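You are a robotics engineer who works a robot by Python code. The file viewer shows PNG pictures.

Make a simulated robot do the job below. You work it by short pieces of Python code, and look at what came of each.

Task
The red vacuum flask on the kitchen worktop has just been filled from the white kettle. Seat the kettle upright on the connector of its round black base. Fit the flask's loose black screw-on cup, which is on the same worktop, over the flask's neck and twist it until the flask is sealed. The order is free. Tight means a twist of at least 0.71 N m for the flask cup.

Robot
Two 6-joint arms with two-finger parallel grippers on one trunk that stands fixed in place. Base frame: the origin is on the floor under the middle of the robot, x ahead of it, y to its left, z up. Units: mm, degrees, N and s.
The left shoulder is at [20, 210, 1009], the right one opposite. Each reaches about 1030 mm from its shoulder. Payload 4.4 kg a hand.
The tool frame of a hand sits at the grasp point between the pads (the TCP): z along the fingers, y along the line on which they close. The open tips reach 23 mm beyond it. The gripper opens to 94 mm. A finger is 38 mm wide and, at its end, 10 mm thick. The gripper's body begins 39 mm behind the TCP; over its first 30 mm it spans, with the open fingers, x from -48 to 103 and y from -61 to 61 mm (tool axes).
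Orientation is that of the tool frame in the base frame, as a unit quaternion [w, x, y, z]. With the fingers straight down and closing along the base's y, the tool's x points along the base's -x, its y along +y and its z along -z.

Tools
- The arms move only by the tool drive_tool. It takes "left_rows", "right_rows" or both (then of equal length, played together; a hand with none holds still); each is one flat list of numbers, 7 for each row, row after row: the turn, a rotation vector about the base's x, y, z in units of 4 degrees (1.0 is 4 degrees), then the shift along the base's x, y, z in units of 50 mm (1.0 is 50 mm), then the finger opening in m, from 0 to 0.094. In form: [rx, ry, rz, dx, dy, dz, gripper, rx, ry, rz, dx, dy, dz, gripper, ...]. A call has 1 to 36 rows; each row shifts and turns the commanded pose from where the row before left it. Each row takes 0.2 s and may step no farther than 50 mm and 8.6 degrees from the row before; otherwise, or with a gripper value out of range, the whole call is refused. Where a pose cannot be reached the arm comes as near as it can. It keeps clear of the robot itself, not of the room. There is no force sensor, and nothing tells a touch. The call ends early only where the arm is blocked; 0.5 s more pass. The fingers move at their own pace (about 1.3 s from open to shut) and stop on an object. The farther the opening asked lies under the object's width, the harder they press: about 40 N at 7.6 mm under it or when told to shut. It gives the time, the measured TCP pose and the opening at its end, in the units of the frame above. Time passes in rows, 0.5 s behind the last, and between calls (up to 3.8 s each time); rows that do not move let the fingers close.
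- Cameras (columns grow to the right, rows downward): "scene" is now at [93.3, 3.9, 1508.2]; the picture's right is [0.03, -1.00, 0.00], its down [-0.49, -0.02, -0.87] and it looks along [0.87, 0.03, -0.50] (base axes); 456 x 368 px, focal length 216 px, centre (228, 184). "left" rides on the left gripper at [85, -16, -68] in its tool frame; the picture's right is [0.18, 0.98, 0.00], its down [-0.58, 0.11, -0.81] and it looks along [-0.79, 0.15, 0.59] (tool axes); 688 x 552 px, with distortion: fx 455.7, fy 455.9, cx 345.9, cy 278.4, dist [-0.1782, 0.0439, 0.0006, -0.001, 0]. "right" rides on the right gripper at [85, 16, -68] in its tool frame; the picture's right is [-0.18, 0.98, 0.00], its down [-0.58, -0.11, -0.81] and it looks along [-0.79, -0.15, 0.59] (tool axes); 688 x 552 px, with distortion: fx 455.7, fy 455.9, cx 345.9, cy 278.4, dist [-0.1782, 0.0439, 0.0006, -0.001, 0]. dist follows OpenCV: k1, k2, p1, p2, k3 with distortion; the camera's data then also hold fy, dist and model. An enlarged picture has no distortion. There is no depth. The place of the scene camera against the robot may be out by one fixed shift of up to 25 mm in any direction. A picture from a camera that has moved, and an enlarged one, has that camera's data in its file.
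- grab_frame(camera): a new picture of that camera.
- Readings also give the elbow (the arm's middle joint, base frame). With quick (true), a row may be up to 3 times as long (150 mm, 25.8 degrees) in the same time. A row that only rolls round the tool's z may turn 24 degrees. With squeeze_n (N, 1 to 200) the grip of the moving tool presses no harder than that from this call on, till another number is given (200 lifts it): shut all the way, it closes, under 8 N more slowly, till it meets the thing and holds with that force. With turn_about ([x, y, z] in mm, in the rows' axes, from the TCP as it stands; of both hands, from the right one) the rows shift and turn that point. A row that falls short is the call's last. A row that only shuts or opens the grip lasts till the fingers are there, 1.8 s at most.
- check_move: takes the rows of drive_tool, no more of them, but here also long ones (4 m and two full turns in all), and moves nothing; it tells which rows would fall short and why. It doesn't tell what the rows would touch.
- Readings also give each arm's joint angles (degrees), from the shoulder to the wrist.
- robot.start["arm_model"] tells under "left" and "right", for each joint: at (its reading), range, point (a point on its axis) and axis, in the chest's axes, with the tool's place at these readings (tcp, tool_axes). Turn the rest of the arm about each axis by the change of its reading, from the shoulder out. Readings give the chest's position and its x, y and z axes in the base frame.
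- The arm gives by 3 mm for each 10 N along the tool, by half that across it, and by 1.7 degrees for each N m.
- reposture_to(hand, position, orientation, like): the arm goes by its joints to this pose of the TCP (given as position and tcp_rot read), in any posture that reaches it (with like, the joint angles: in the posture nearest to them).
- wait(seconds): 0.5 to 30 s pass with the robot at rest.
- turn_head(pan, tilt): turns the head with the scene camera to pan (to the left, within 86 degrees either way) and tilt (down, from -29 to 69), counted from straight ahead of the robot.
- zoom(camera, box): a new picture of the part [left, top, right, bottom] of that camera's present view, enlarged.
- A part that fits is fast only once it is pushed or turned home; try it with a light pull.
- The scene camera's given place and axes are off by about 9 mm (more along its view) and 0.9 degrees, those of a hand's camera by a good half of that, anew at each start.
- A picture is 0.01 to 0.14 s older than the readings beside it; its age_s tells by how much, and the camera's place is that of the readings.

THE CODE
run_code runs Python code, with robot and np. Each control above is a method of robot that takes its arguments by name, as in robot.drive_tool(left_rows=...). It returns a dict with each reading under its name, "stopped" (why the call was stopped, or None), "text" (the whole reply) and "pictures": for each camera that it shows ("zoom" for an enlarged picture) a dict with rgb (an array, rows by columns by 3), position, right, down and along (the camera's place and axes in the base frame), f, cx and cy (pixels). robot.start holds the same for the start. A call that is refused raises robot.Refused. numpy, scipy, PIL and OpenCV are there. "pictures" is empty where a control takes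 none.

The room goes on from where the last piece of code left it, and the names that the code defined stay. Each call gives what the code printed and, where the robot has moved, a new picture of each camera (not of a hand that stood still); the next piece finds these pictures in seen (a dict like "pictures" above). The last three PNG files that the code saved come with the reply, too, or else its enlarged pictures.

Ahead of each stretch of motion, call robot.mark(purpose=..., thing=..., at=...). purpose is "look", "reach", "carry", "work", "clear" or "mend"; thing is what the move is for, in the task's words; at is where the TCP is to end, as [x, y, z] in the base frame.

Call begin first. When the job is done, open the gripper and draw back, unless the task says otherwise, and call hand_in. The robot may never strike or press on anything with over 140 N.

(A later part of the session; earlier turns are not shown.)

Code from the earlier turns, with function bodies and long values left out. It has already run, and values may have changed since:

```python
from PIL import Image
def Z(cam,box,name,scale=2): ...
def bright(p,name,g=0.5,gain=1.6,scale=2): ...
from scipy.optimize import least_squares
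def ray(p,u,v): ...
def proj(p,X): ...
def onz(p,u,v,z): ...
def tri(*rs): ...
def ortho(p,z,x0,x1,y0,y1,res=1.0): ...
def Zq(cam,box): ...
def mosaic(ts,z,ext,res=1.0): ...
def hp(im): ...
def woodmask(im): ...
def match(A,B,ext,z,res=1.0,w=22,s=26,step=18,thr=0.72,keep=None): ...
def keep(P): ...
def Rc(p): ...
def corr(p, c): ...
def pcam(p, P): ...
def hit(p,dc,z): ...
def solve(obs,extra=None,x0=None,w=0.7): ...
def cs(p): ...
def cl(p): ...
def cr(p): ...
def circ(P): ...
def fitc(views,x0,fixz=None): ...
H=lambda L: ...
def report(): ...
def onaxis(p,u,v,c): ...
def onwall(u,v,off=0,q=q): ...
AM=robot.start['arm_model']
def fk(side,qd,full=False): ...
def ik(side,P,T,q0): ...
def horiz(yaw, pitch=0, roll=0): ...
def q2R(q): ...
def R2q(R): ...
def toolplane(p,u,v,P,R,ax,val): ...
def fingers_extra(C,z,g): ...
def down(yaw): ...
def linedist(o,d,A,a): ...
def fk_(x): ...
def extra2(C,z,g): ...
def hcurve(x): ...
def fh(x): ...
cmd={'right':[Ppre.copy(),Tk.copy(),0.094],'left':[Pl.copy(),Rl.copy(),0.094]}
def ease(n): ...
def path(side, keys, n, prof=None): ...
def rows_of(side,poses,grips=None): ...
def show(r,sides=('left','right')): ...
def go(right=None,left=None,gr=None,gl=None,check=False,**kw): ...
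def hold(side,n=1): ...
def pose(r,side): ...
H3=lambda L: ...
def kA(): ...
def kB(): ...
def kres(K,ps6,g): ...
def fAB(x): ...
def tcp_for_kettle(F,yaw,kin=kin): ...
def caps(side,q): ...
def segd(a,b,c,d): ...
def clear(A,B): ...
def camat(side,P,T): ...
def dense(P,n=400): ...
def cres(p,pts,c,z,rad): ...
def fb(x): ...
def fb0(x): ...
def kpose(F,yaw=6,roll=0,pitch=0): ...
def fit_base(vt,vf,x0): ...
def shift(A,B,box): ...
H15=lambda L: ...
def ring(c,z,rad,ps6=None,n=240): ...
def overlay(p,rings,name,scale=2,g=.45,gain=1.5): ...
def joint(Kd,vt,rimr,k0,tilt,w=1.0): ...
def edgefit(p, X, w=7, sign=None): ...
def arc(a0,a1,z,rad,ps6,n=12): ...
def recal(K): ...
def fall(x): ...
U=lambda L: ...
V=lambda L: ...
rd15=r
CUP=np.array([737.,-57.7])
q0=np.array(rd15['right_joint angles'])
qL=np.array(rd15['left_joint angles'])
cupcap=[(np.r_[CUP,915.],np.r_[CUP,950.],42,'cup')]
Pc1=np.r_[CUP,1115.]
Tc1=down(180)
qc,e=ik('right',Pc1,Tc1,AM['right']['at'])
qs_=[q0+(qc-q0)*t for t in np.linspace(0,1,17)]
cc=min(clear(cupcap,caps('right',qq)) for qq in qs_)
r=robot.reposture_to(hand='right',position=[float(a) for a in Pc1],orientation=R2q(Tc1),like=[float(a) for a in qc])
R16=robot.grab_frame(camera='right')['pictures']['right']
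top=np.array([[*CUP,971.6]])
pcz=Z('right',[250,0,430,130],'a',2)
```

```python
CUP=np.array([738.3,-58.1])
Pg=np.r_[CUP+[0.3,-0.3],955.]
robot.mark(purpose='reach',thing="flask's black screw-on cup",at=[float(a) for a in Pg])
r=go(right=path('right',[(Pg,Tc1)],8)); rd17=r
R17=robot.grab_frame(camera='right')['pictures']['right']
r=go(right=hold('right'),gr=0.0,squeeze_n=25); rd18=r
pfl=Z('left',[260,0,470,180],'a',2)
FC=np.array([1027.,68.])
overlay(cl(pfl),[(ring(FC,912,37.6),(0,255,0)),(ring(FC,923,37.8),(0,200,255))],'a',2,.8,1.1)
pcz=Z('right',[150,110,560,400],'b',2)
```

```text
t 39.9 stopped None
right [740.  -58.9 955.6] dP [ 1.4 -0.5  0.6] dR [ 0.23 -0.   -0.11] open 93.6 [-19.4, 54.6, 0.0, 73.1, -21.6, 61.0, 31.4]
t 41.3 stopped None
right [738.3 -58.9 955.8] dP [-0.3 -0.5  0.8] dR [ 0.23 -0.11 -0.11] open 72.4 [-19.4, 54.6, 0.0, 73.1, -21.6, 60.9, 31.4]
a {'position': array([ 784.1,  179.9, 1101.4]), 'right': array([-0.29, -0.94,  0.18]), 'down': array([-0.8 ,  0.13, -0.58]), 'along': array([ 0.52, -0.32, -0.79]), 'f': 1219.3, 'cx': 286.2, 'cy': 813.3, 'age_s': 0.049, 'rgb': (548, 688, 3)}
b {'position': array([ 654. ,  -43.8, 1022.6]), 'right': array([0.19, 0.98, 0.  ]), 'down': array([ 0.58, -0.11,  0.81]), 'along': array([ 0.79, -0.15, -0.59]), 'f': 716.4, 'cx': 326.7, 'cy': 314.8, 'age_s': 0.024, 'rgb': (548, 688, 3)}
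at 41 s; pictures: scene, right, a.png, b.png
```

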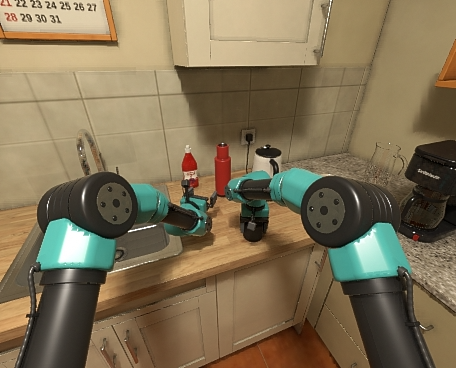

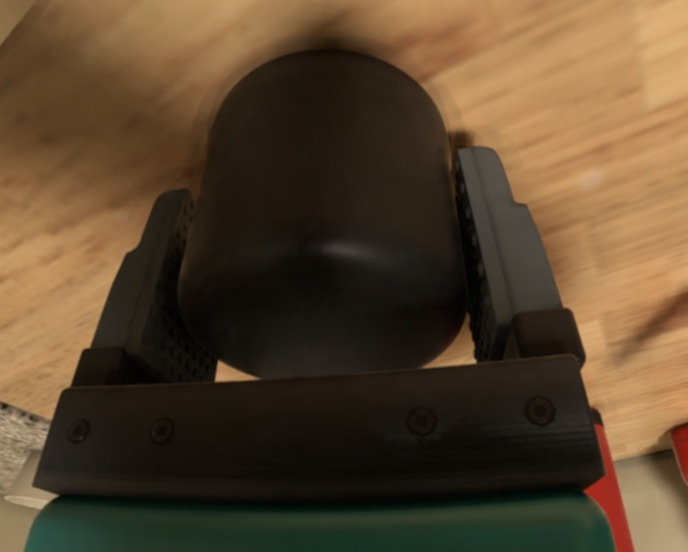

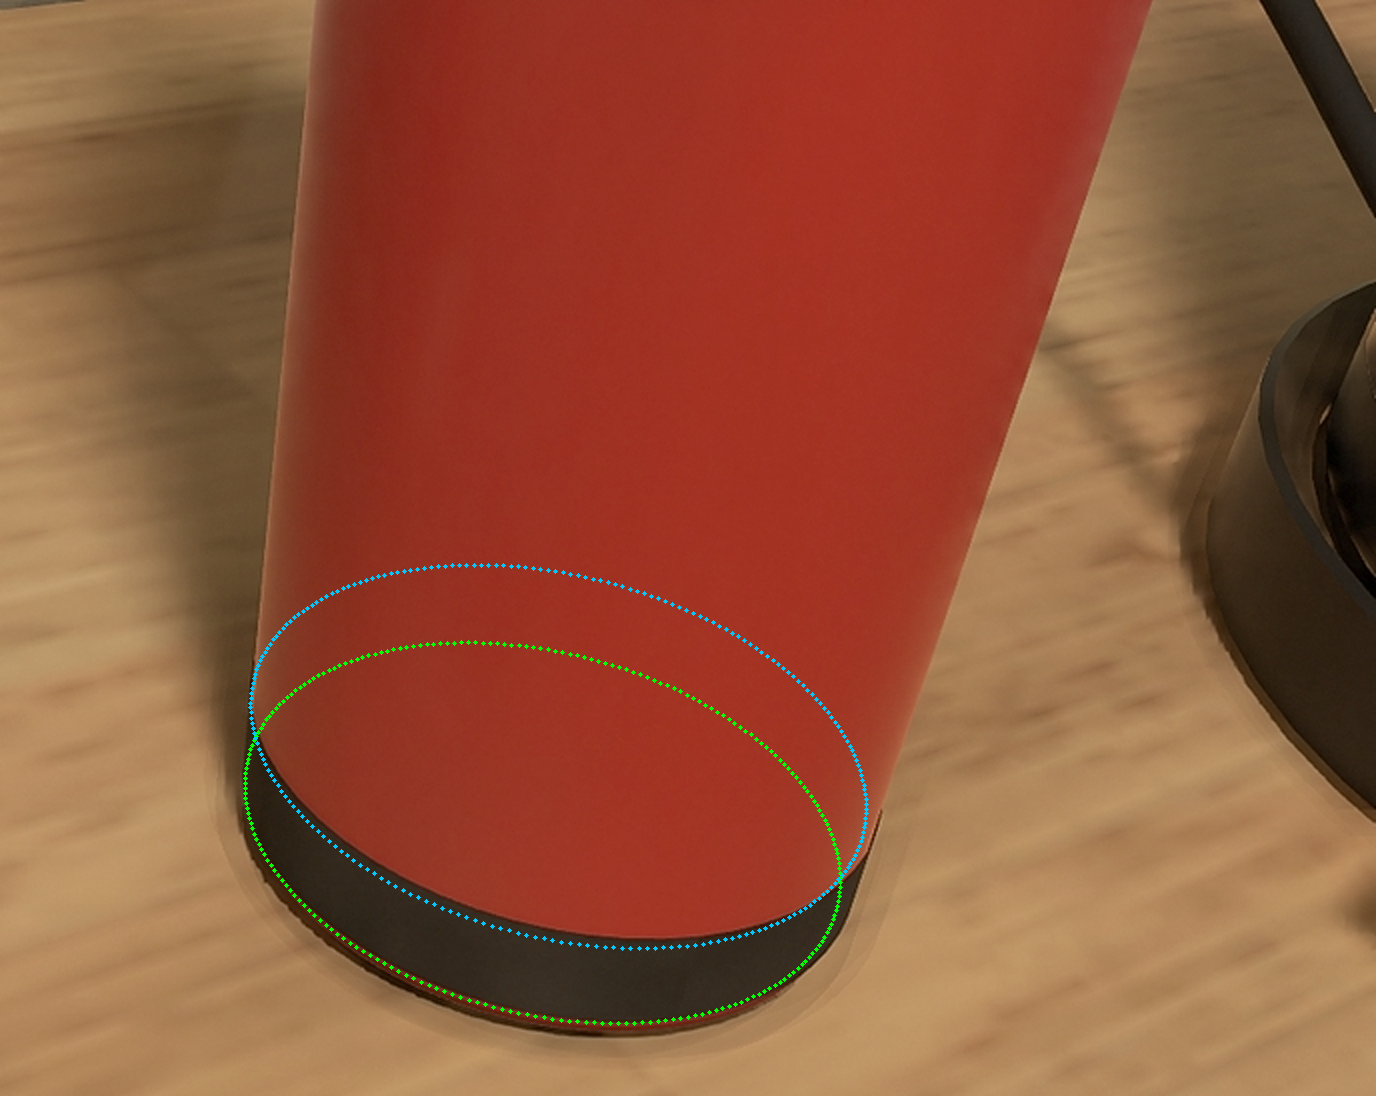

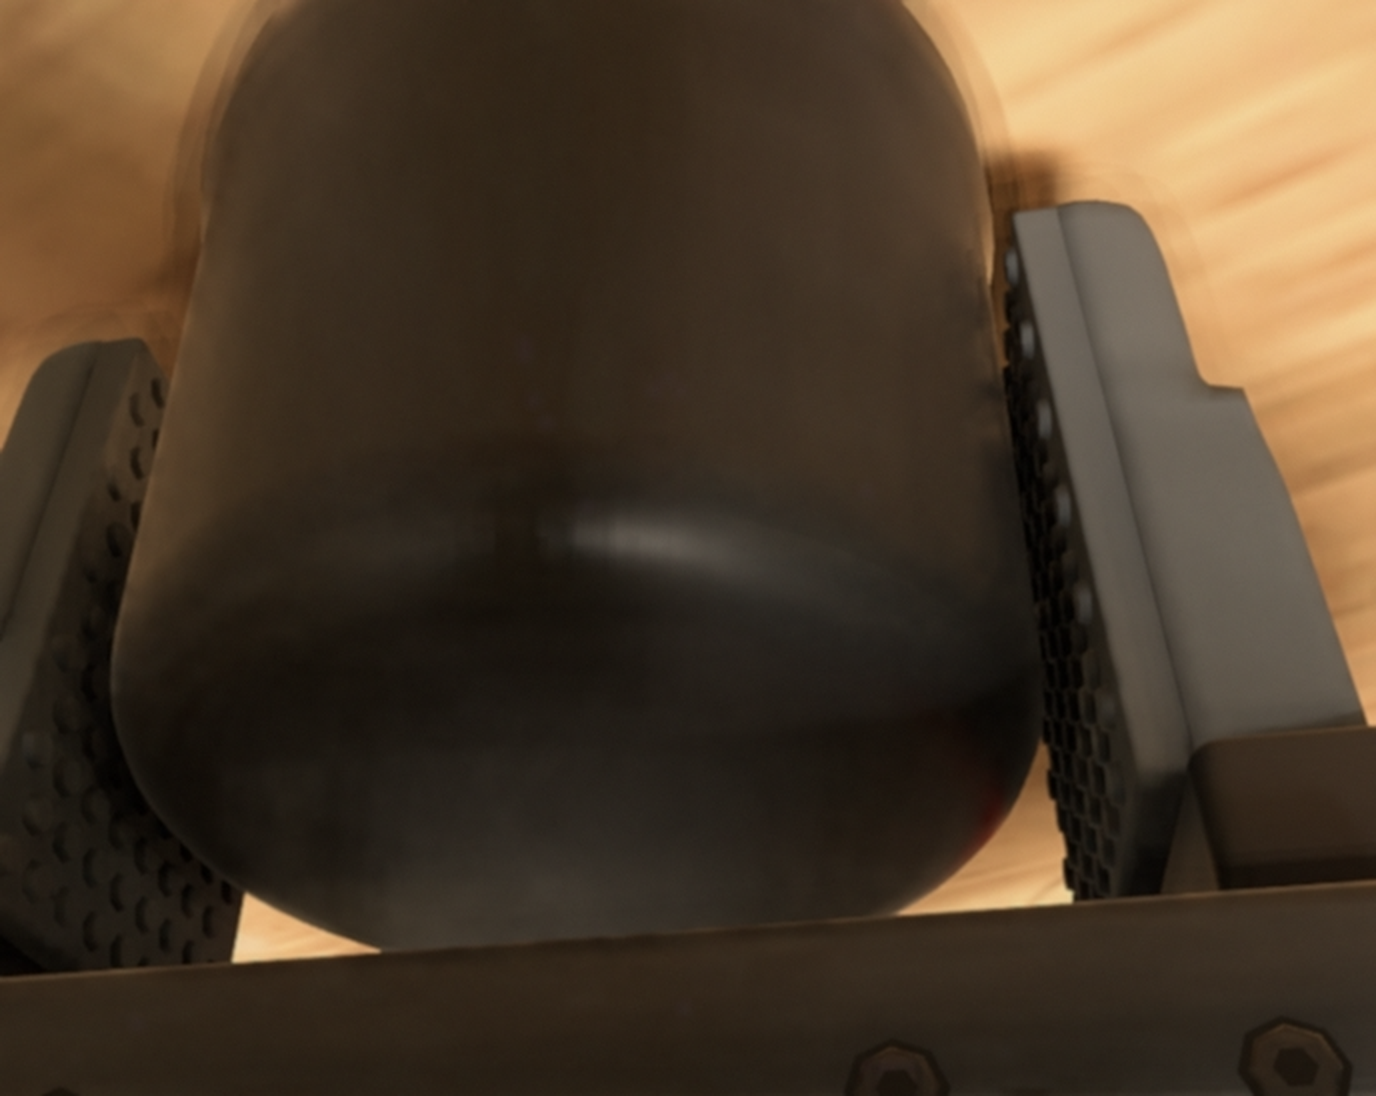

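```python
R18=seen['right']
FC=np.array([1027.,67.3]); WS=np.array([700.,15.])
def trap(n,k=3):
    v=np.minimum(1,np.minimum(np.arange(1,n+1),np.arange(n,0,-1))/(k+.0)); return np.cumsum(v)/v.sum()
N=20
pr=path('right',[(np.array([728,-62,1080.]),Tc1),(np.r_[WS,1243.],Tc1)],17); pr=pr+[pr[-1]]*3
yaws=180+np.r_[0,0,trap(18)]*132
pr=[(P,down(y)) for (P,_),y in zip(pr,yaws)]
dl=np.array([np.cos(np.radians(-12)),np.sin(np.radians(-12))]); TLg=horiz(-12)
PLg=np.r_[FC-5*dl,997.]
pl=hold('left',5)+path('left',[(np.r_[FC-105*dl,999.],horiz(-13)),(np.r_[FC-65*dl,997.],TLg),(PLg,TLg)],15)
qr=np.array(rd18['right_joint angles']);ql=np.array(rd18['left_joint angles'])
for i in range(N):
    qr,e1=ik('right',*pr[i],qr); ql,e2=ik('left',*pl[i],ql)
    if i%2: print(i,pr[i][0].round(),qr.round(),round(e1,1),pl[i][0].round(),ql.round(),round(e2,1),clear(caps('left',ql),caps('right',qr)))
go(right=pr,left=pl,check=True)
```

```text
1 [738. -59. 966.] [-20.  54.   0.  73. -21.  62.  31.] 0.0 [ 845.  145. 1015.] [ -7.  50.   0.  93. -12. -48. 168.] 0.0 (62, 'wrist', 'wrist')
3 [736. -61. 996.] [-20.  52.   0.  72. -21.  65.  22.] 0.0 [ 845.  145. 1015.] [ -7.  50.   0.  93. -12. -48. 168.] 0.0 (77, 'wrist', 'f1')
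5 [ 732.  -62. 1041.] [-22.  50.   0.  69. -20.  70.   5.] 0.0 [ 846.  143. 1014.] [ -7.  51.   0.  93. -11. -48. 168.] 0.0 (75, 'wrist', 'f1')
7 [ 726.  -61. 1093.] [-23.  48.   0.  66. -19.  75. -12.] 0.0 [ 859.  130. 1011.] [ -8.  53.   0.  90.  -9. -47. 166.] 0.0 (72, 'wrist', 'f1')
9 [ 719.  -48. 1145.] [-26.  47.   0.  60. -18.  82. -28.] 0.0 [ 882.  110. 1005.] [-10.  56.   0.  83.  -6. -44. 165.] 0.0 (80, 'fore', 'f1')
11 [ 711.  -24. 1191.] [-28.  48.   0.  53. -18.  89. -44.] 0.0 [ 916.   92. 1000.] [-11.  61.   0.  74.  -2. -40. 162.] 0.0 (79, 'fore', 'f1')
13 [ 704.   -1. 1224.] [-31.  49.   0.  46. -17.  95. -60.] 0.0 [955.  82. 997.] [-11.  66.   0.  62.  -0. -34. 161.] 0.0 (87, 'fore', 'f1')
15 [ 701.   13. 1241.] [-32.  51.   0.  42. -17.  98. -76.] 0.0 [990.  75. 997.] [-11.  72.   0.  48.   0. -26. 160.] 0.0 (92, 'elbow', 'f1')
17 [ 700.   15. 1243.] [-32.  51.   0.  41. -17.  99. -92.] 0.0 [1014.   70.  997.] [-11.  78.   0.  36.   0. -19. 160.] 0.0 (109, 'elbow', 'f1')
19 [ 700.   15. 1243.] [ -32.   51.    0.   41.  -17.   99. -101.] 0.0 [1022.   68.  997.] [-11.  80.   0.  29.   0. -15. 160.] 0.0 (113, 'fore', 'f2')
every row is in reach
at 41 s; pictures: scene
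```

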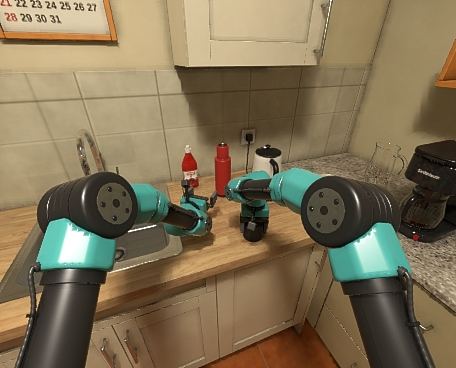

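```python
robot.mark(purpose='carry',thing="flask's black screw-on cup",at=[700.,15.,1243.])
r=go(right=pr,left=pl); rd19=r
```

```text
t 45.8 stopped None
left [1022.4   68.3  995.5] dP [ 0.29 -0.04 -1.5 ] dR [ 0.09  0.07 -0.09] open 94.2 [-11.3, 80.6, 0.0, 28.7, -0.5, -15.1, 160.8]
right [ 701.4   15.3 1243.5] dP [1.4 0.3 0.5] dR [ 0.15  0.06 -0.05] open 72.3 [-32.3, 51.5, 0.0, 40.2, -16.9, 99.0, -100.7]
at 46 s; pictures: scene, right, left
```

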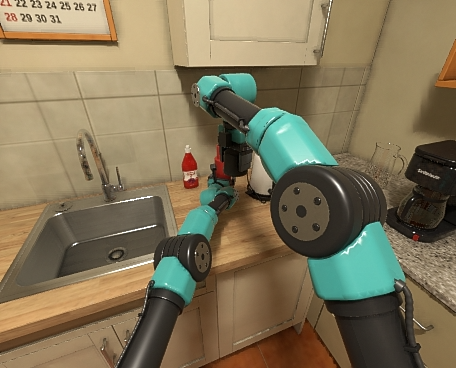

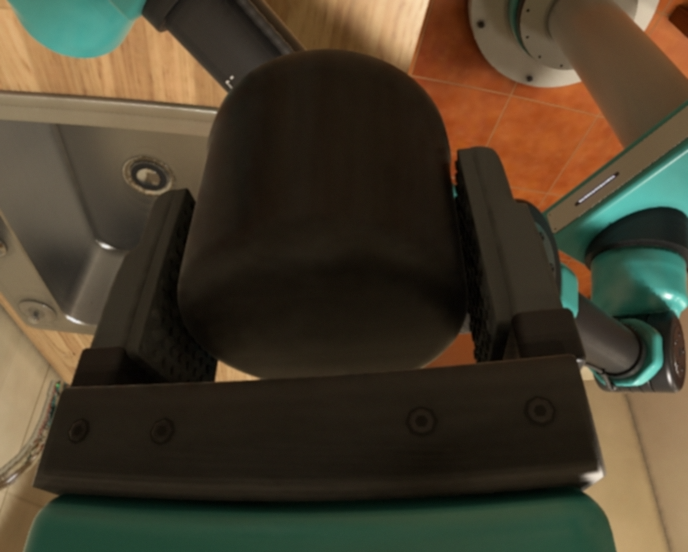

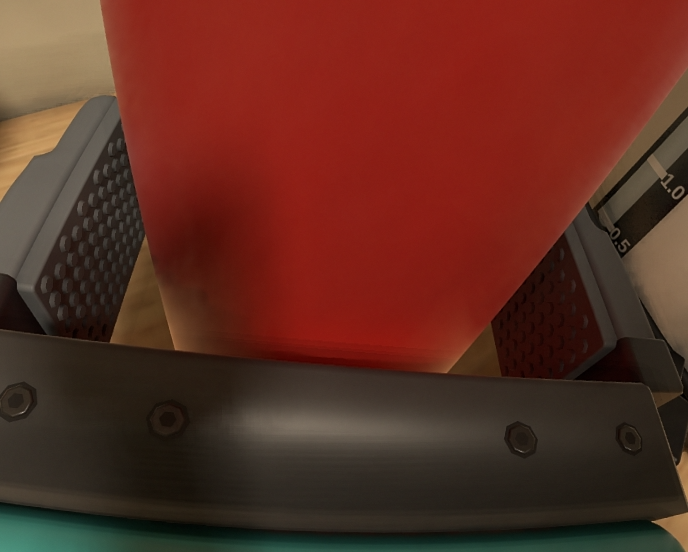

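```python
L19=seen['left']
def red_edges(p,rows):
    im=p['rgb'].astype(float); m=(im[...,0]>1.9*im[...,1])&(im[...,0]>50); out=[]
    for v in rows:
        xs=np.where(m[v])[0]
        if len(xs): out.append((v,xs.min(),xs.max()))
    return out
print(red_edges(L19,[5,40,80,120,160,200,260,300,340]))
def fit_cyl(p,pts,P,T,rad,x0=(0,5)):
    # axis along tool x; unknown y,z in the tool frame and two tilts
    def f(x):
        A=P+T@np.array([0,x[0],x[1]]); a=T@np.array([1,x[2],x[3]]); a/=np.linalg.norm(a)
        return [linedist(*ray(p,u,v),A,a)[0]-rad for u,v in pts]+[x[2]*5,x[3]*5]
    s=least_squares(f,[*x0,0,0]); return s.x[:2],np.degrees(s.x[2:]),np.round(s.fun,2)
P19,T19=pose(rd19,'left')
pts=[(101,5),(108,45),(114,85),(131,160),(148,245),(172,340),(686,62),(640,125),(590,195),(520,283),(452,366)]
print(fit_cyl(cl(L19),pts,P19,T19,38.1))
```

```text
[(5, np.int64(103), np.int64(687)), (40, np.int64(108), np.int64(687)), (80, np.int64(116), np.int64(675)), (120, np.int64(123), np.int64(647)), (160, np.int64(131), np.int64(616)), (200, np.int64(138), np.int64(585)), (260, np.int64(152), np.int64(541)), (300, np.int64(184), np.int64(508)), (340, np.int64(206), np.int64(494))]
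(array([-0.18,  2.07]), array([-0.31,  0.23]), array([ 0.03, -0.01,  0.12, -0.21,  0.04,  0.02, -0.01, -0.06,  0.12, -0.04, -0.  , -0.03,  0.02]))
at 46 s; pictures: none, as the robot has not moved
```

```python
robot.mark(purpose='reach',thing='red vacuum flask',at=[float(a) for a in PLg])
r=go(left=hold('left'),gl=0.0); rd20=r
assert 70<r['left_opening']<80
L20=robot.grab_frame(camera='left')['pictures']['left']
YW=-21.; dw=np.array([np.cos(np.radians(YW)),np.sin(np.radians(YW))]); TLw=horiz(YW)
PLw=np.r_[WS+[0.7,0.2]-2.5*dw,995.3]
pl=path('left',[(PLg+[-22,1,11],TLg),(np.array([860,48,1011.]),horiz(-16)),(PLw+[20,3,11],horiz(YW+.5)),(PLw,TLw)],24)
ql=np.array(r['left_joint angles']); qr=np.array(r['right_joint angles'])
for i in range(0,24,3):
    ql,e2=ik('left',*pl[i],ql); print(pl[i][0].round(),ql.round(),round(e2,1),clear(caps('left',ql),caps('right',qr)))
ck=robot.check_move(left_rows=rows_of('left',pl))['text']; print(ck); assert 'every row' in ck
robot.mark(purpose='carry',thing='red vacuum flask',at=[float(a) for a in PLw])
r=go(left=pl); rd21=r
R21=robot.grab_frame(camera='right')['pictures']['right']; Image.fromarray(R21['rgb']).save('a.png')
```

```text
t 46.9 stopped None
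left [1022.4   68.4  995.7] dP [ 0.29  0.06 -1.3 ] dR [ 0.   -0.   -0.18] open 74.6 [-11.3, 80.6, 0.0, 28.7, -0.5, -15.1, 160.8]
[1021.   68.  998.] [-11.  80.   0.  30.   0. -16. 160.] 0.0 (111, 'fore', 'f2')
[1002.   69. 1008.] [-12.  74.   0.  42.   1. -22. 159.] 0.0 (92, 'fore', 'f2')
[ 961.   66. 1010.] [-12.  67.   0.  59.   0. -31. 160.] 0.0 (87, 'fore', 'f2')
[ 903.   56. 1011.] [-14.  60.   0.  75.  -0. -40. 161.] 0.0 (95, 'fore', 'f1')
[ 838.   44. 1011.] [-16.  54.   0.  90.  -0. -49. 161.] 0.0 (100, 'cam', 'f2')
[ 776.   31. 1010.] [-18.  50.   0. 102.   0. -56. 161.] 0.0 (98, 'cam', 'f2')
[ 729.   21. 1007.] [-20.  48.   0. 110.   1. -61. 161.] 0.0 (92, 'elbow', 'elbow')
[703.  17. 999.] [-21.  48.   0. 114.   1. -65. 161.] 0.0 (90, 'elbow', 'elbow')
every row is in reach
t 51.9 stopped None
left [699.4  15.5 996.2] dP [ 1.03 -0.6   0.9 ] dR [-0.08  0.01 -0.11] open 74.6 [-20.6, 47.6, 0.0, 114.9, 0.8, -65.4, 160.9]
at 52 s; pictures: scene, left, a.png
```

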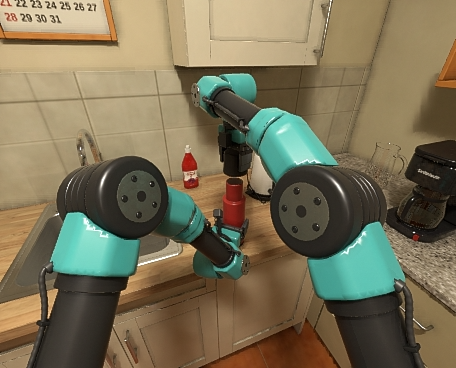

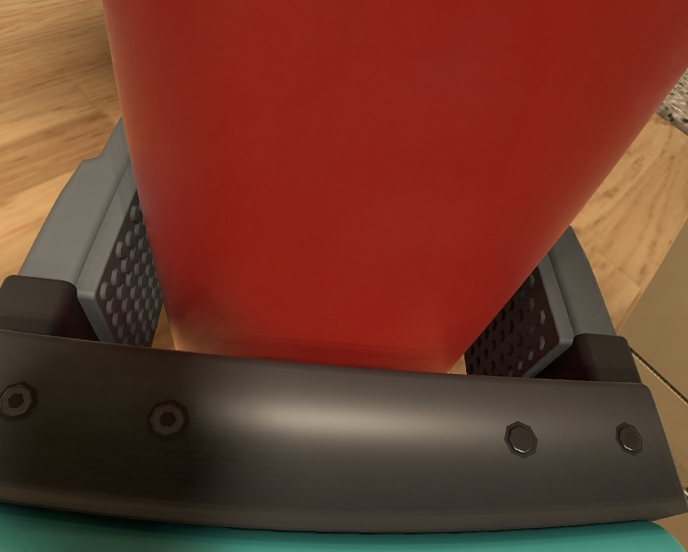

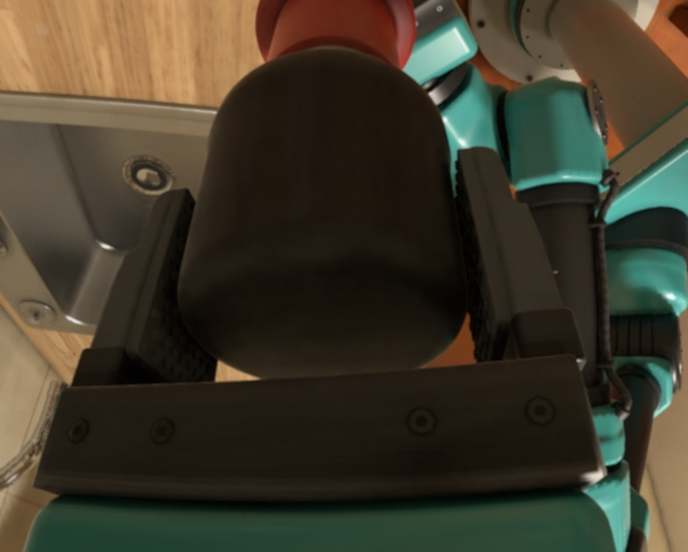

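```python
pn_s=Z('scene',[205,150,265,215],'a',3); bright(pn_s,'a',.65,1.2,3)
pn_r=Z('right',[240,0,430,110],'b',2); bright(pn_r,'b',.65,1.2,2)
pcu=Z('right',[150,30,510,390],'c',2); bright(pcu,'c',.55,1.3,2)
```

```text
a {'position': array([  93.3,    3.9, 1508.1]), 'right': array([ 0.03, -1.  ,  0.  ]), 'down': array([-0.49, -0.02, -0.87]), 'along': array([ 0.87,  0.03, -0.5 ]), 'f': 1223.2, 'cx': 188.4, 'cy': 192.5, 'age_s': 0.036, 'rgb': (368, 456, 3)}
b {'position': array([ 747.5,  -61.4, 1310.8]), 'right': array([-0.85, -0.52, -0.  ]), 'down': array([-0.31,  0.5 ,  0.81]), 'along': array([-0.42,  0.69, -0.59]), 'f': 1521.8, 'cx': 383.1, 'cy': 1066.9, 'age_s': 0.028, 'rgb': (548, 688, 3)}
c {'position': array([ 747.5,  -61.4, 1310.8]), 'right': array([-0.85, -0.52, -0.  ]), 'down': array([-0.31,  0.5 ,  0.81]), 'along': array([-0.42,  0.69, -0.59]), 'f': 641.8, 'cx': 369.2, 'cy': 383.7, 'age_s': 0.028, 'rgb': (548, 688, 3)}
at 52 s; pictures: a.png, b.png, c.png
```

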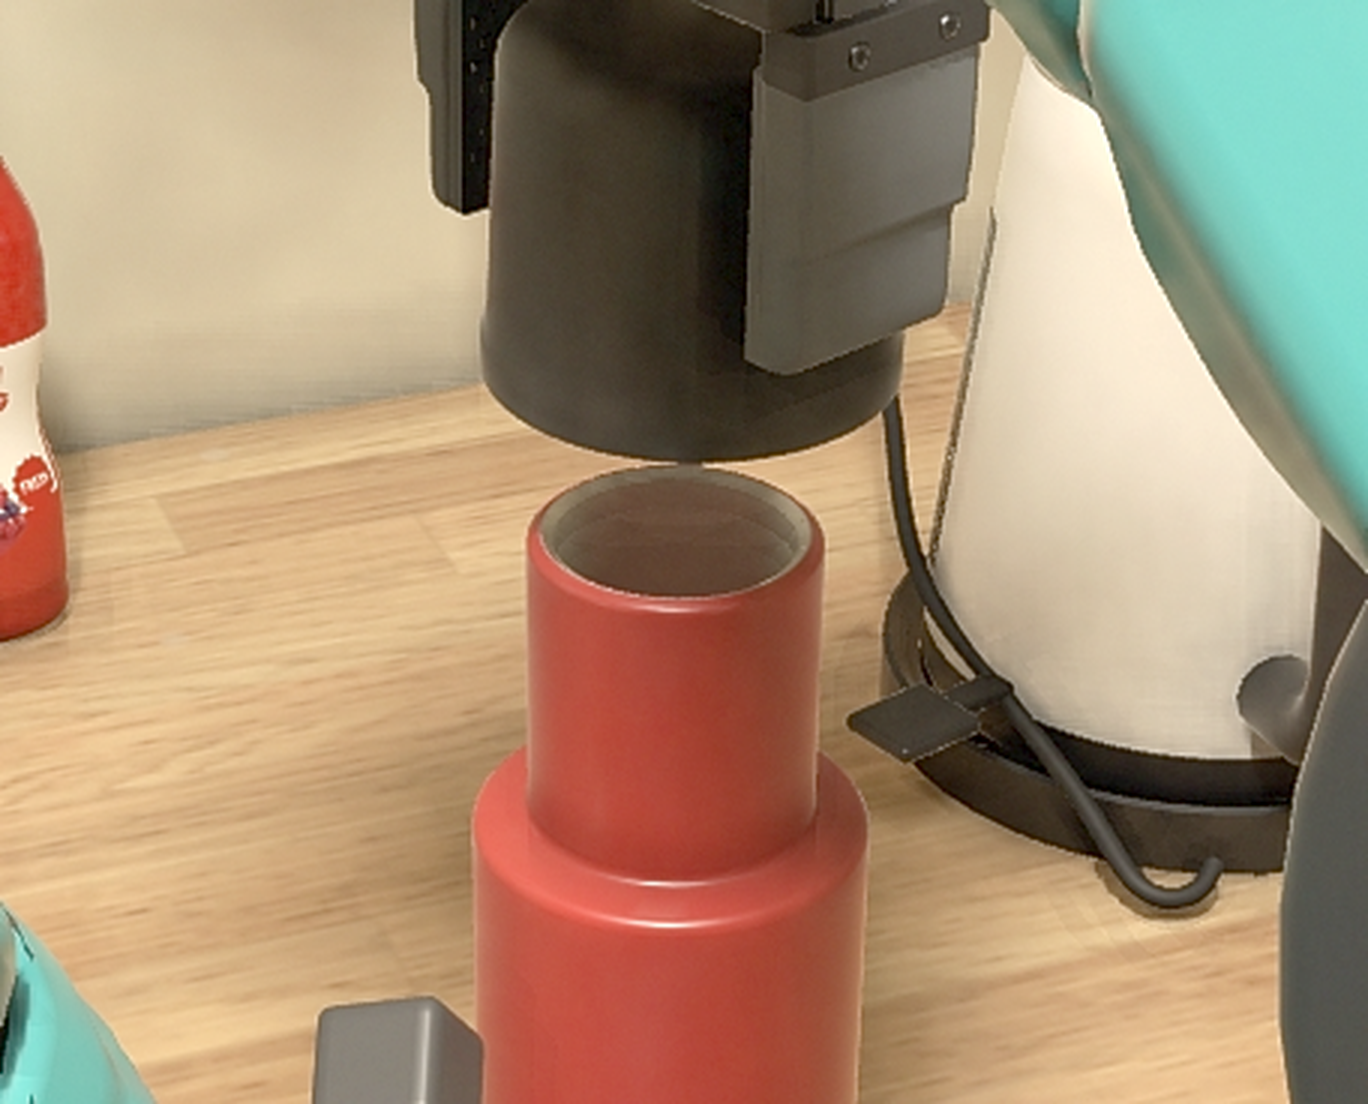

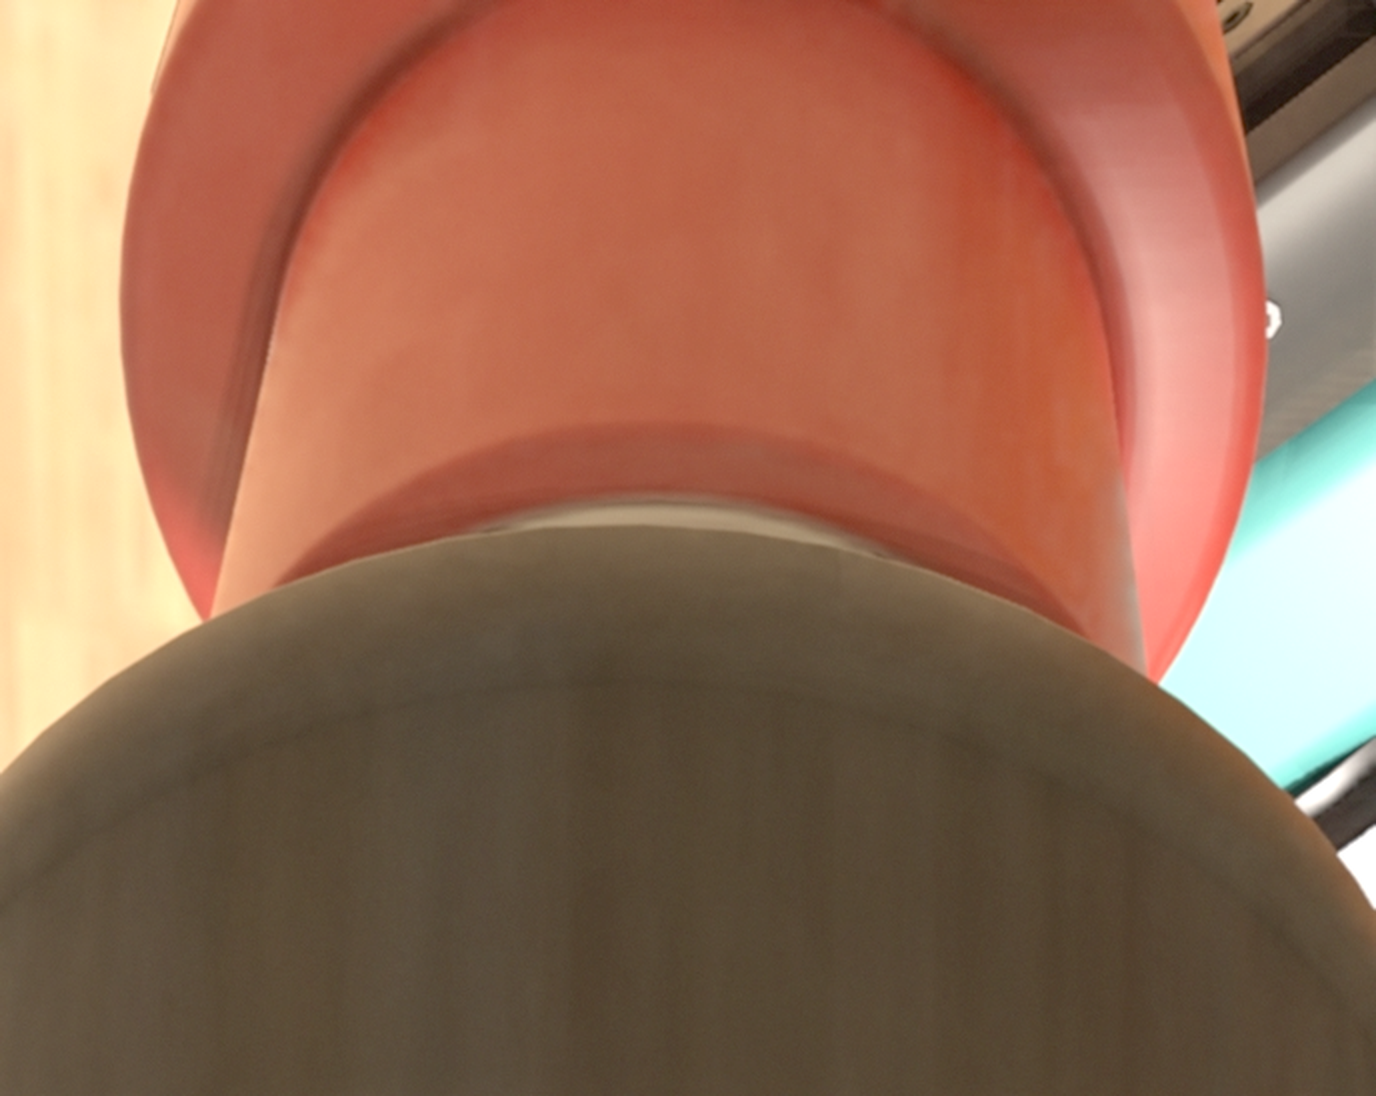

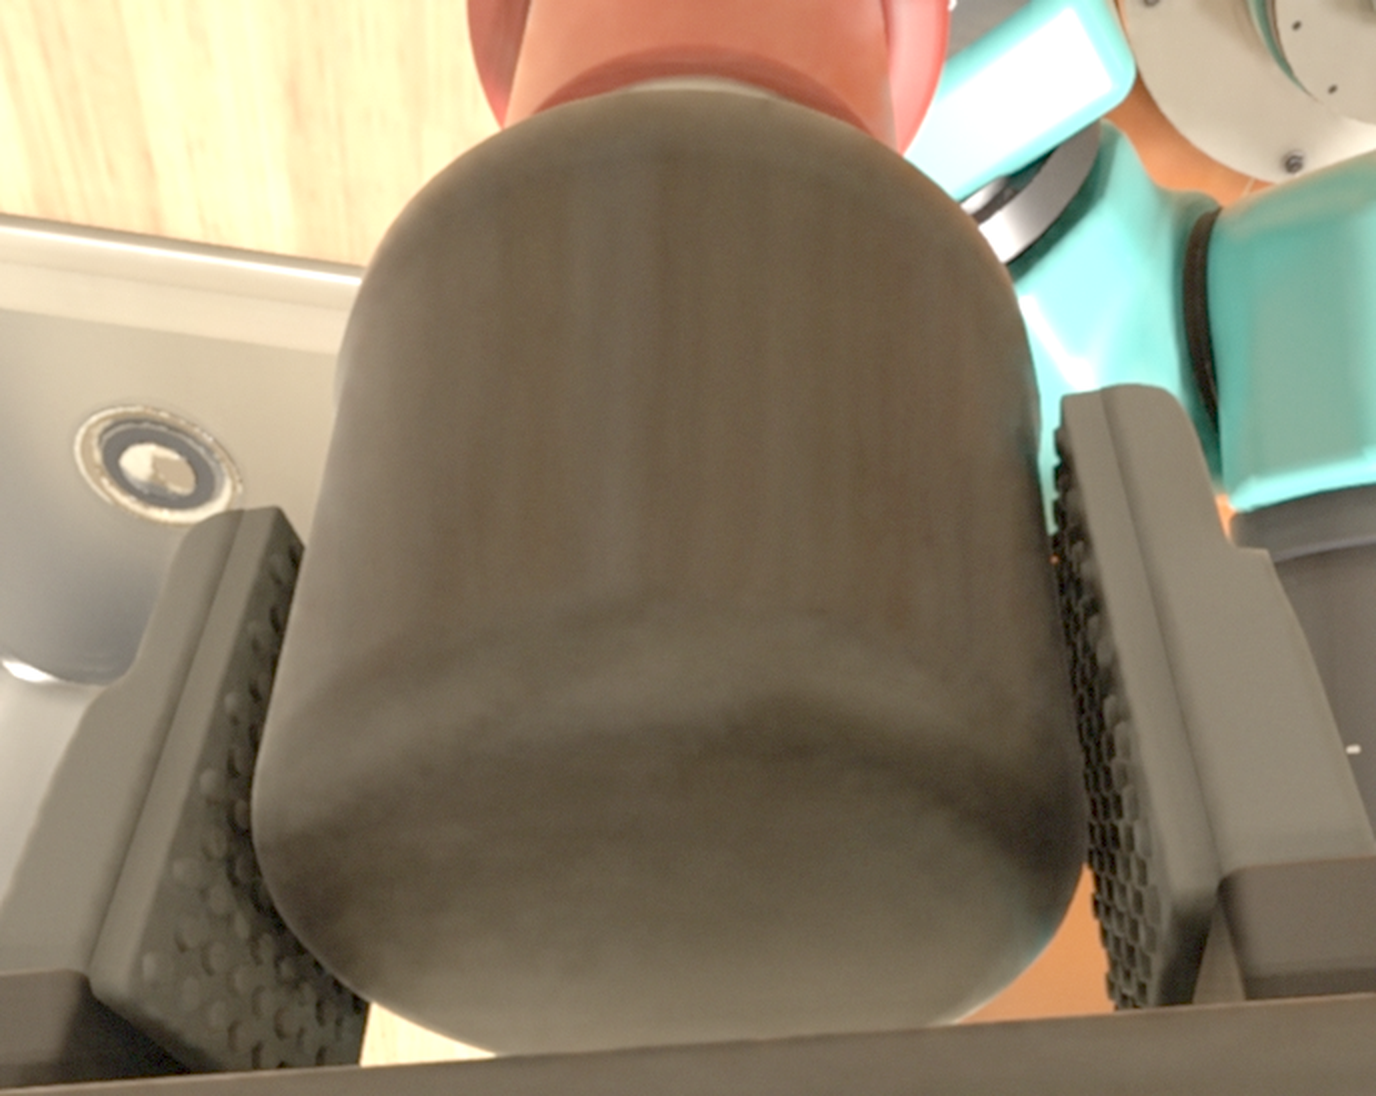

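```python
qs=cs(pn_s); qr_=cr(pn_r); qc_=cr(pcu)
cup_b=[(qs,H3([(484,370),(510,411),(570,443),(690,461),(800,447),(870,416)])),(qr_,H([(10,766),(110,678),(210,621),(330,568),(480,534),(620,525),(780,537),(930,568),(1060,623),(1180,697),(1290,793),(1365,890)])),(qc_,H([(345,330),(390,228),(450,165),(1000,262),(1030,340)]))]
cup_side=[(qs,H3([(495,70),(490,200),(487,290)])),(qc_,H([(328,460),(300,560),(275,680),(1042,480),(1058,590),(1075,700)]))]
neck_side=[(qs,H3([(527,560),(527,650),(527,740),(824,560),(821,650),(818,740)])),(qr_,H([(262,385),(238,490),(218,595),(1115,410),(1130,530),(1142,650)]))]
body_side=[(qs,H3([(473,840),(476,930),(478,1020),(868,840),(863,960),(858,1090)]))]
neck_in=[(qs,H3([(541,530),(565,492),(620,470),(680,466),(750,477),(800,508),(811,540),(785,575),(730,594),(670,598),(600,586),(555,560)])),(qr_,H([(510,522),(580,501),(660,494),(750,502),(830,525)]))]
def vcyl(p,pts,c,rad): return [linedist(*ray(p,u,v),np.r_[c,0],np.array([0,0,1.]))[0]-rad for u,v in pts]
def fcup(x):
    r=[]
    for p,pts in cup_b: r+=cres(p,pts,x[:2],x[2],x[3])
    for p,pts in cup_side: r+=vcyl(p,pts,x[:2],x[4])
    return r
sc1=least_squares(fcup,[700,15,1198,37.6,35.5]); print('cup',sc1.x,np.round(sc1.fun,1))
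def fneck(x):
    r=[]
    for p,pts in neck_side: r+=vcyl(p,pts,x[:2],x[3])
    for p,pts in body_side: r+=vcyl(p,pts,x[:2],x[4])
    for p,pts in neck_in: r+=cres(p,pts,x[:2],x[2],x[5])
    return r
sn1=least_squares(fneck,[700,15,1161,27,38,25]); print('neck',sn1.x,np.round(sn1.fun,1))
print('shoulder',[onaxis(qs,u/3,v/3,sn1.x[:2]).round(1) for u,v in [(472,830),(868,830),(527,800)]])
P21,T21=pose(rd21,'right'); P21l,T21l=pose(rd21,'left')
print('right tcp',P21,'cup in tool',T21.T@(sc1.x[:3]-P21))
pts=[(104,5),(111,45),(117,85),(134,160),(152,245),(175,340),(686,72),(640,135),(590,203),(520,290),(452,368)]
fy=fit_cyl(cl(seen['left']),pts,P21l,T21l,38.1); print(fy, P21l+T21l@np.r_[0,fy[0]])
```

```text
cup [ 703.91   12.25 1198.3    37.39   35.34] [-0.3  0.1  0.3  0.1 -0.3 -0.5 -0.1  0.1 -0.   0.1  0.1  0.1  0.1  0.3  0.2  0.1  0.1 -0.   0.3 -0.1 -0.1 -0.3 -0.2 -0.8  0.3  0.9  0.1 -0.  -0.8  0.4  0.
 -0.2]
neck [ 703.15   14.42 1164.13   27.13   37.71   24.52] [ 0.1  0.2  0.2 -0.1  0.1  0.2  0.1  0.1 -0.1 -0.3 -0.2 -0.3  0.  -0.3 -0.5 -0.   0.2  0.6  0.1  0.1  0.1 -0.1  0.1 -0.1  0.1  0.3  0.1 -0.   0.1  0.2 -0.4
 -0.2 -0.1 -0.  -0.1]
shoulder [array([ 700.9,   52.1, 1098.6]), array([ 700.5,  -23.3, 1100.6]), array([ 702. ,   41.6, 1105. ])]
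right tcp [ 700.8   14.2 1242.5] cup in tool [ 3.64 -0.97 44.19]
(array([0.  , 2.88]), array([-0.34, -0.21]), array([ 0.04,  0.01,  0.14, -0.18, -0.09,  0.08, -0.11, -0.05,  0.14,  0.15, -0.12, -0.03, -0.02])) [702.09  14.46 996.2 ]
at 52 s; pictures: none, as the robot has not moved
```

```python
ecc=np.array([3.0,-0.4,0])
Pc,Tc,_=cmd['right']
AX=(Pc+Tc@ecc)[:2]+(sn1.x[:2]-sc1.x[:2]); print('axis in command terms',AX)
def cpose(z,yaw,e=None):
    T=down(yaw); return np.r_[AX,z]-T@(ecc if e is None else e),T
YAW0=312.
zs=1243+(1161-1243)*trap(12,4); ys=YAW0+trap(12,3)*60
ps_=[cpose(z,y) for z,y in zip(zs,ys)]
ps_[0]=((ps_[0][0]+np.r_[Pc[:2],zs[0]])/2,ps_[0][1])
print(ik('right',*ps_[-1],rd21['right_joint angles']))
ck=robot.check_move(right_rows=rows_of('right',ps_))['text']; print(ck); assert 'every row' in ck
robot.mark(purpose='carry',thing="flask's black screw-on cup",at=[float(a) for a in ps_[-1][0]])
r=go(right=ps_); rd22=r; show(r,['left']); YAW=372.
pn_s=Z('scene',[205,160,265,225],'a',3); bright(pn_s,'a',.65,1.2,3)
```

```text
axis in command terms [701.54  15.21]
(array([ -30.62,   48.15,    0.  ,   58.82,  -17.27,   83.86, -157.87]), np.float64(1.64027278655583e-10))
every row is in reach
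t 54.8 stopped None
right [ 698.9   15.5 1161.1] dP [0.21 1.31 0.1 ] dR [ 0.    0.   -0.18] open 72.3 [-30.6, 48.4, 0.0, 58.3, -17.3, 84.1, -157.7]
t 54.8 stopped None
left [699.3  15.4 996.2] dP [ 0.93 -0.7   0.9 ] dR [-0.06  0.09  0.06] open 74.6 [-20.6, 47.6, 0.0, 114.9, 0.8, -65.4, 160.9]
a {'position': array([  93.3,    3.9, 1508.2]), 'right': array([ 0.03, -1.  ,  0.  ]), 'down': array([-0.49, -0.02, -0.87]), 'along': array([ 0.87,  0.03, -0.5 ]), 'f': 1223.2, 'cx': 188.4, 'cy': 135.9, 'age_s': 0.054, 'rgb': (368, 456, 3)}
at 55 s; pictures: scene, right, left, a.png
```

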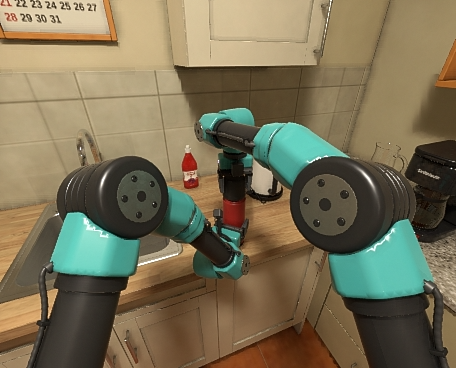

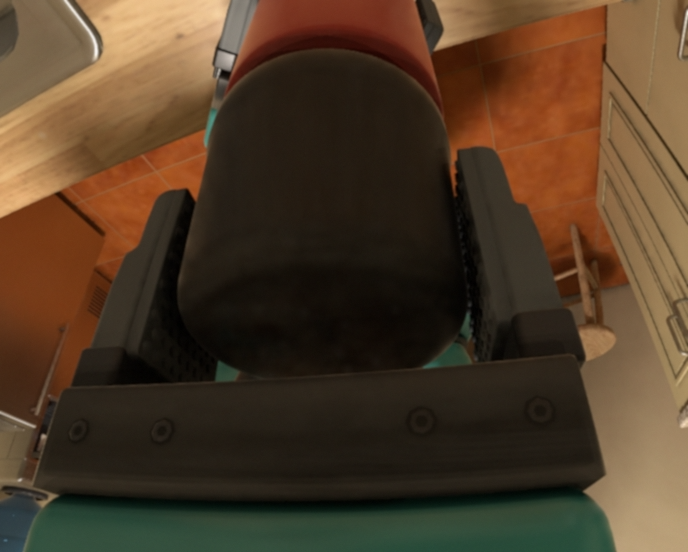

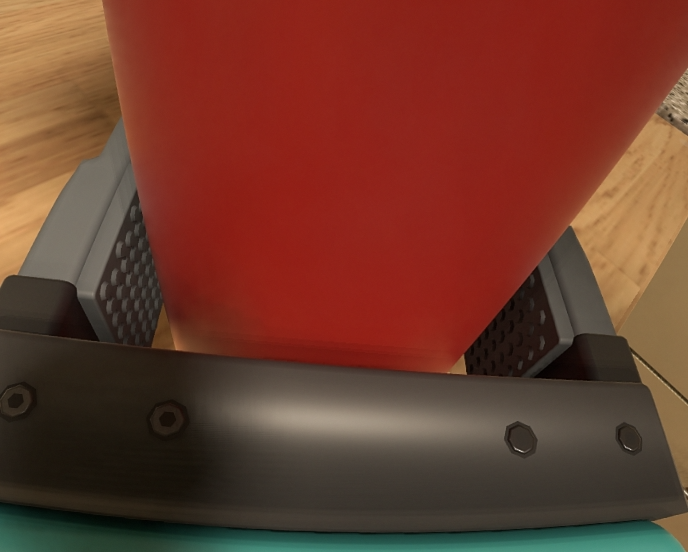

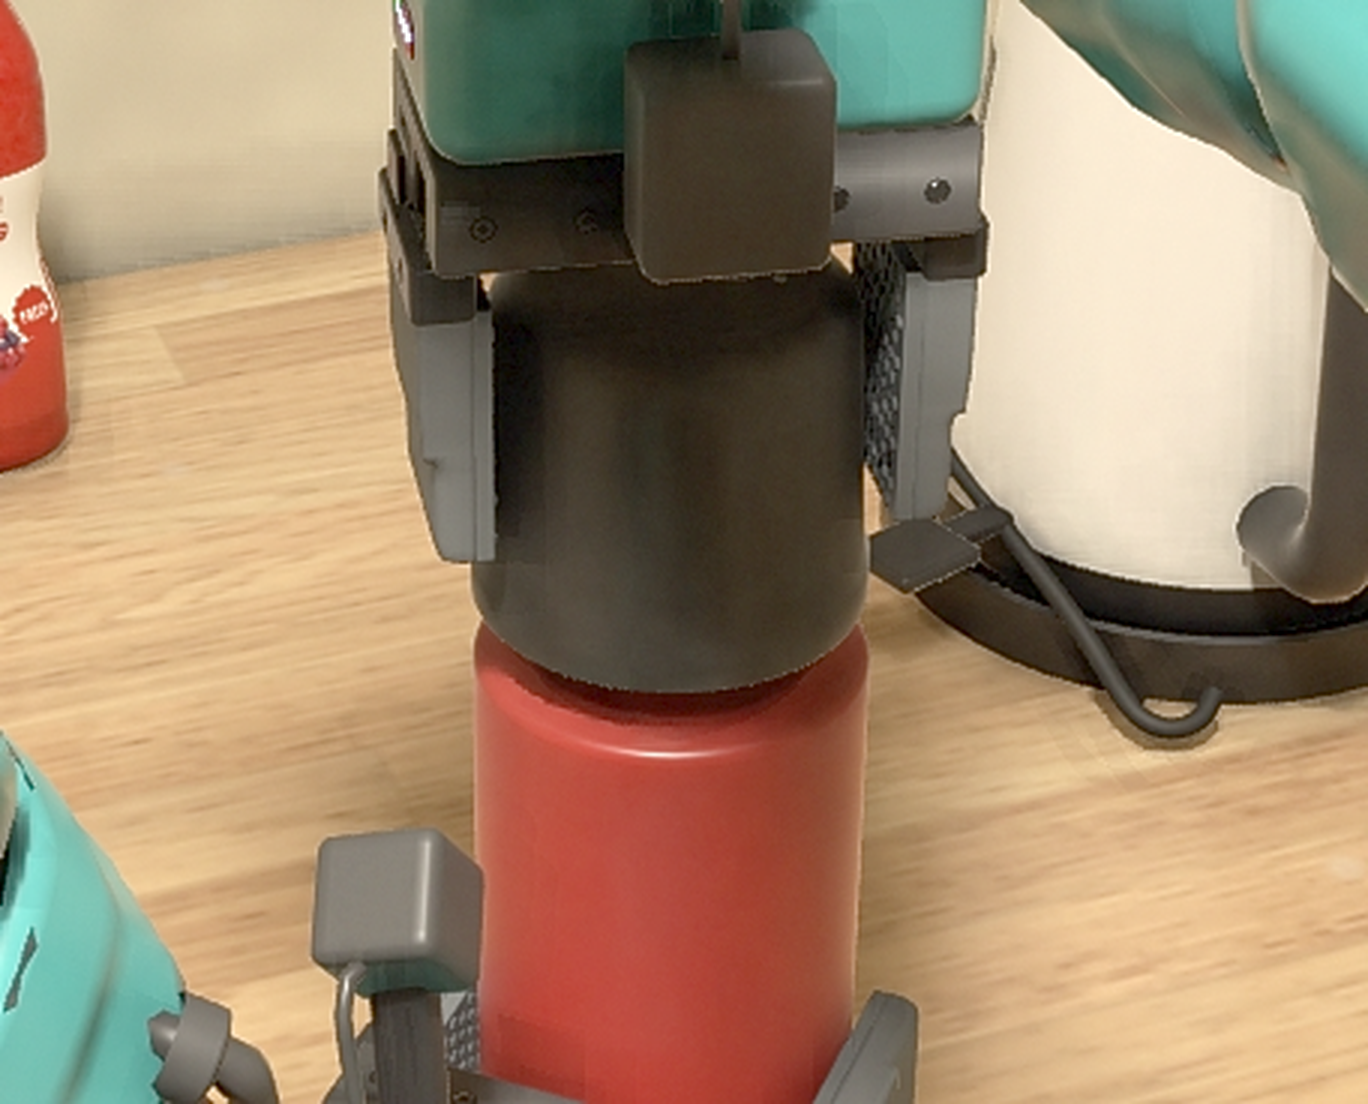

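```python
AX=AX+np.array([0,-0.6])
ps_=[cpose(z,y) for z,y in zip(1161-10*ease(4),372+6*ease(4))]
robot.mark(purpose='carry',thing="flask's black screw-on cup",at=[float(a) for a in ps_[-1][0]])
r=go(right=ps_); rd23=r; show(r,['left']); YAW=378.
print(r['text'])
pn_s=Z('scene',[210,172,258,212],'a',3); bright(pn_s,'a',.65,1.2,3)
```

```text
t 55.9 stopped None
right [ 697.7   13.9 1157. ] dP [-1.11  0.6   6.  ] dR [-0.1  -0.13 -0.86] open 72.3 [-30.5, 48.2, 0.0, 59.2, -17.4, 83.4, -163.0]
t 55.9 stopped None
left [698.9  15.4 996.2] dP [ 0.53 -0.7   0.9 ] dR [ 0.08 -0.01  0.56] open 74.6 [-20.8, 47.7, 0.0, 114.8, 1.7, -65.6, 160.5]
time: 55.9
left_position: [698.9, 15.4, 996.2]
left_tcp_rot: [0.125, 0.696, -0.126, 0.696]
left_opening: 74.6
left_joint angles: [-20.8, 47.7, 0.0, 114.8, 1.7, -65.6, 160.5]
left_elbow: [369.3, 184.7, 1322.8]
right_position: [697.7, 13.9, 1157.0]
right_tcp_rot: [0.001, 0.989, 0.149, 0.001]
right_opening: 72.3
right_joint angles: [-30.5, 48.2, 0.0, 59.2, -17.4, 83.4, -163.0]
right_elbow: [343.0, -128.3, 1338.0]
right joints allow a turn about the tool's z of: [330.0, 0.0]
chest position: [0.3, 0.2, 1008.7]
chest axes: [[1.0, 0.0, 0.0002], [0.0, 1.0, 0.0], [-0.0002, 0.0, 1.0]]
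head pan, tilt: [1.8, 29.7]
a {'position': array([  93. ,    3.9, 1508.2]), 'right': array([ 0.03, -1.  ,  0.  ]), 'down': array([-0.49, -0.02, -0.87]), 'along': array([ 0.87,  0.03, -0.49]), 'f': 1987.7, 'cx': 172.8, 'cy': 110.4, 'age_s': 0.021, 'rgb': (368, 456, 3)}
at 56 s; pictures: scene, right, left, a.png
```

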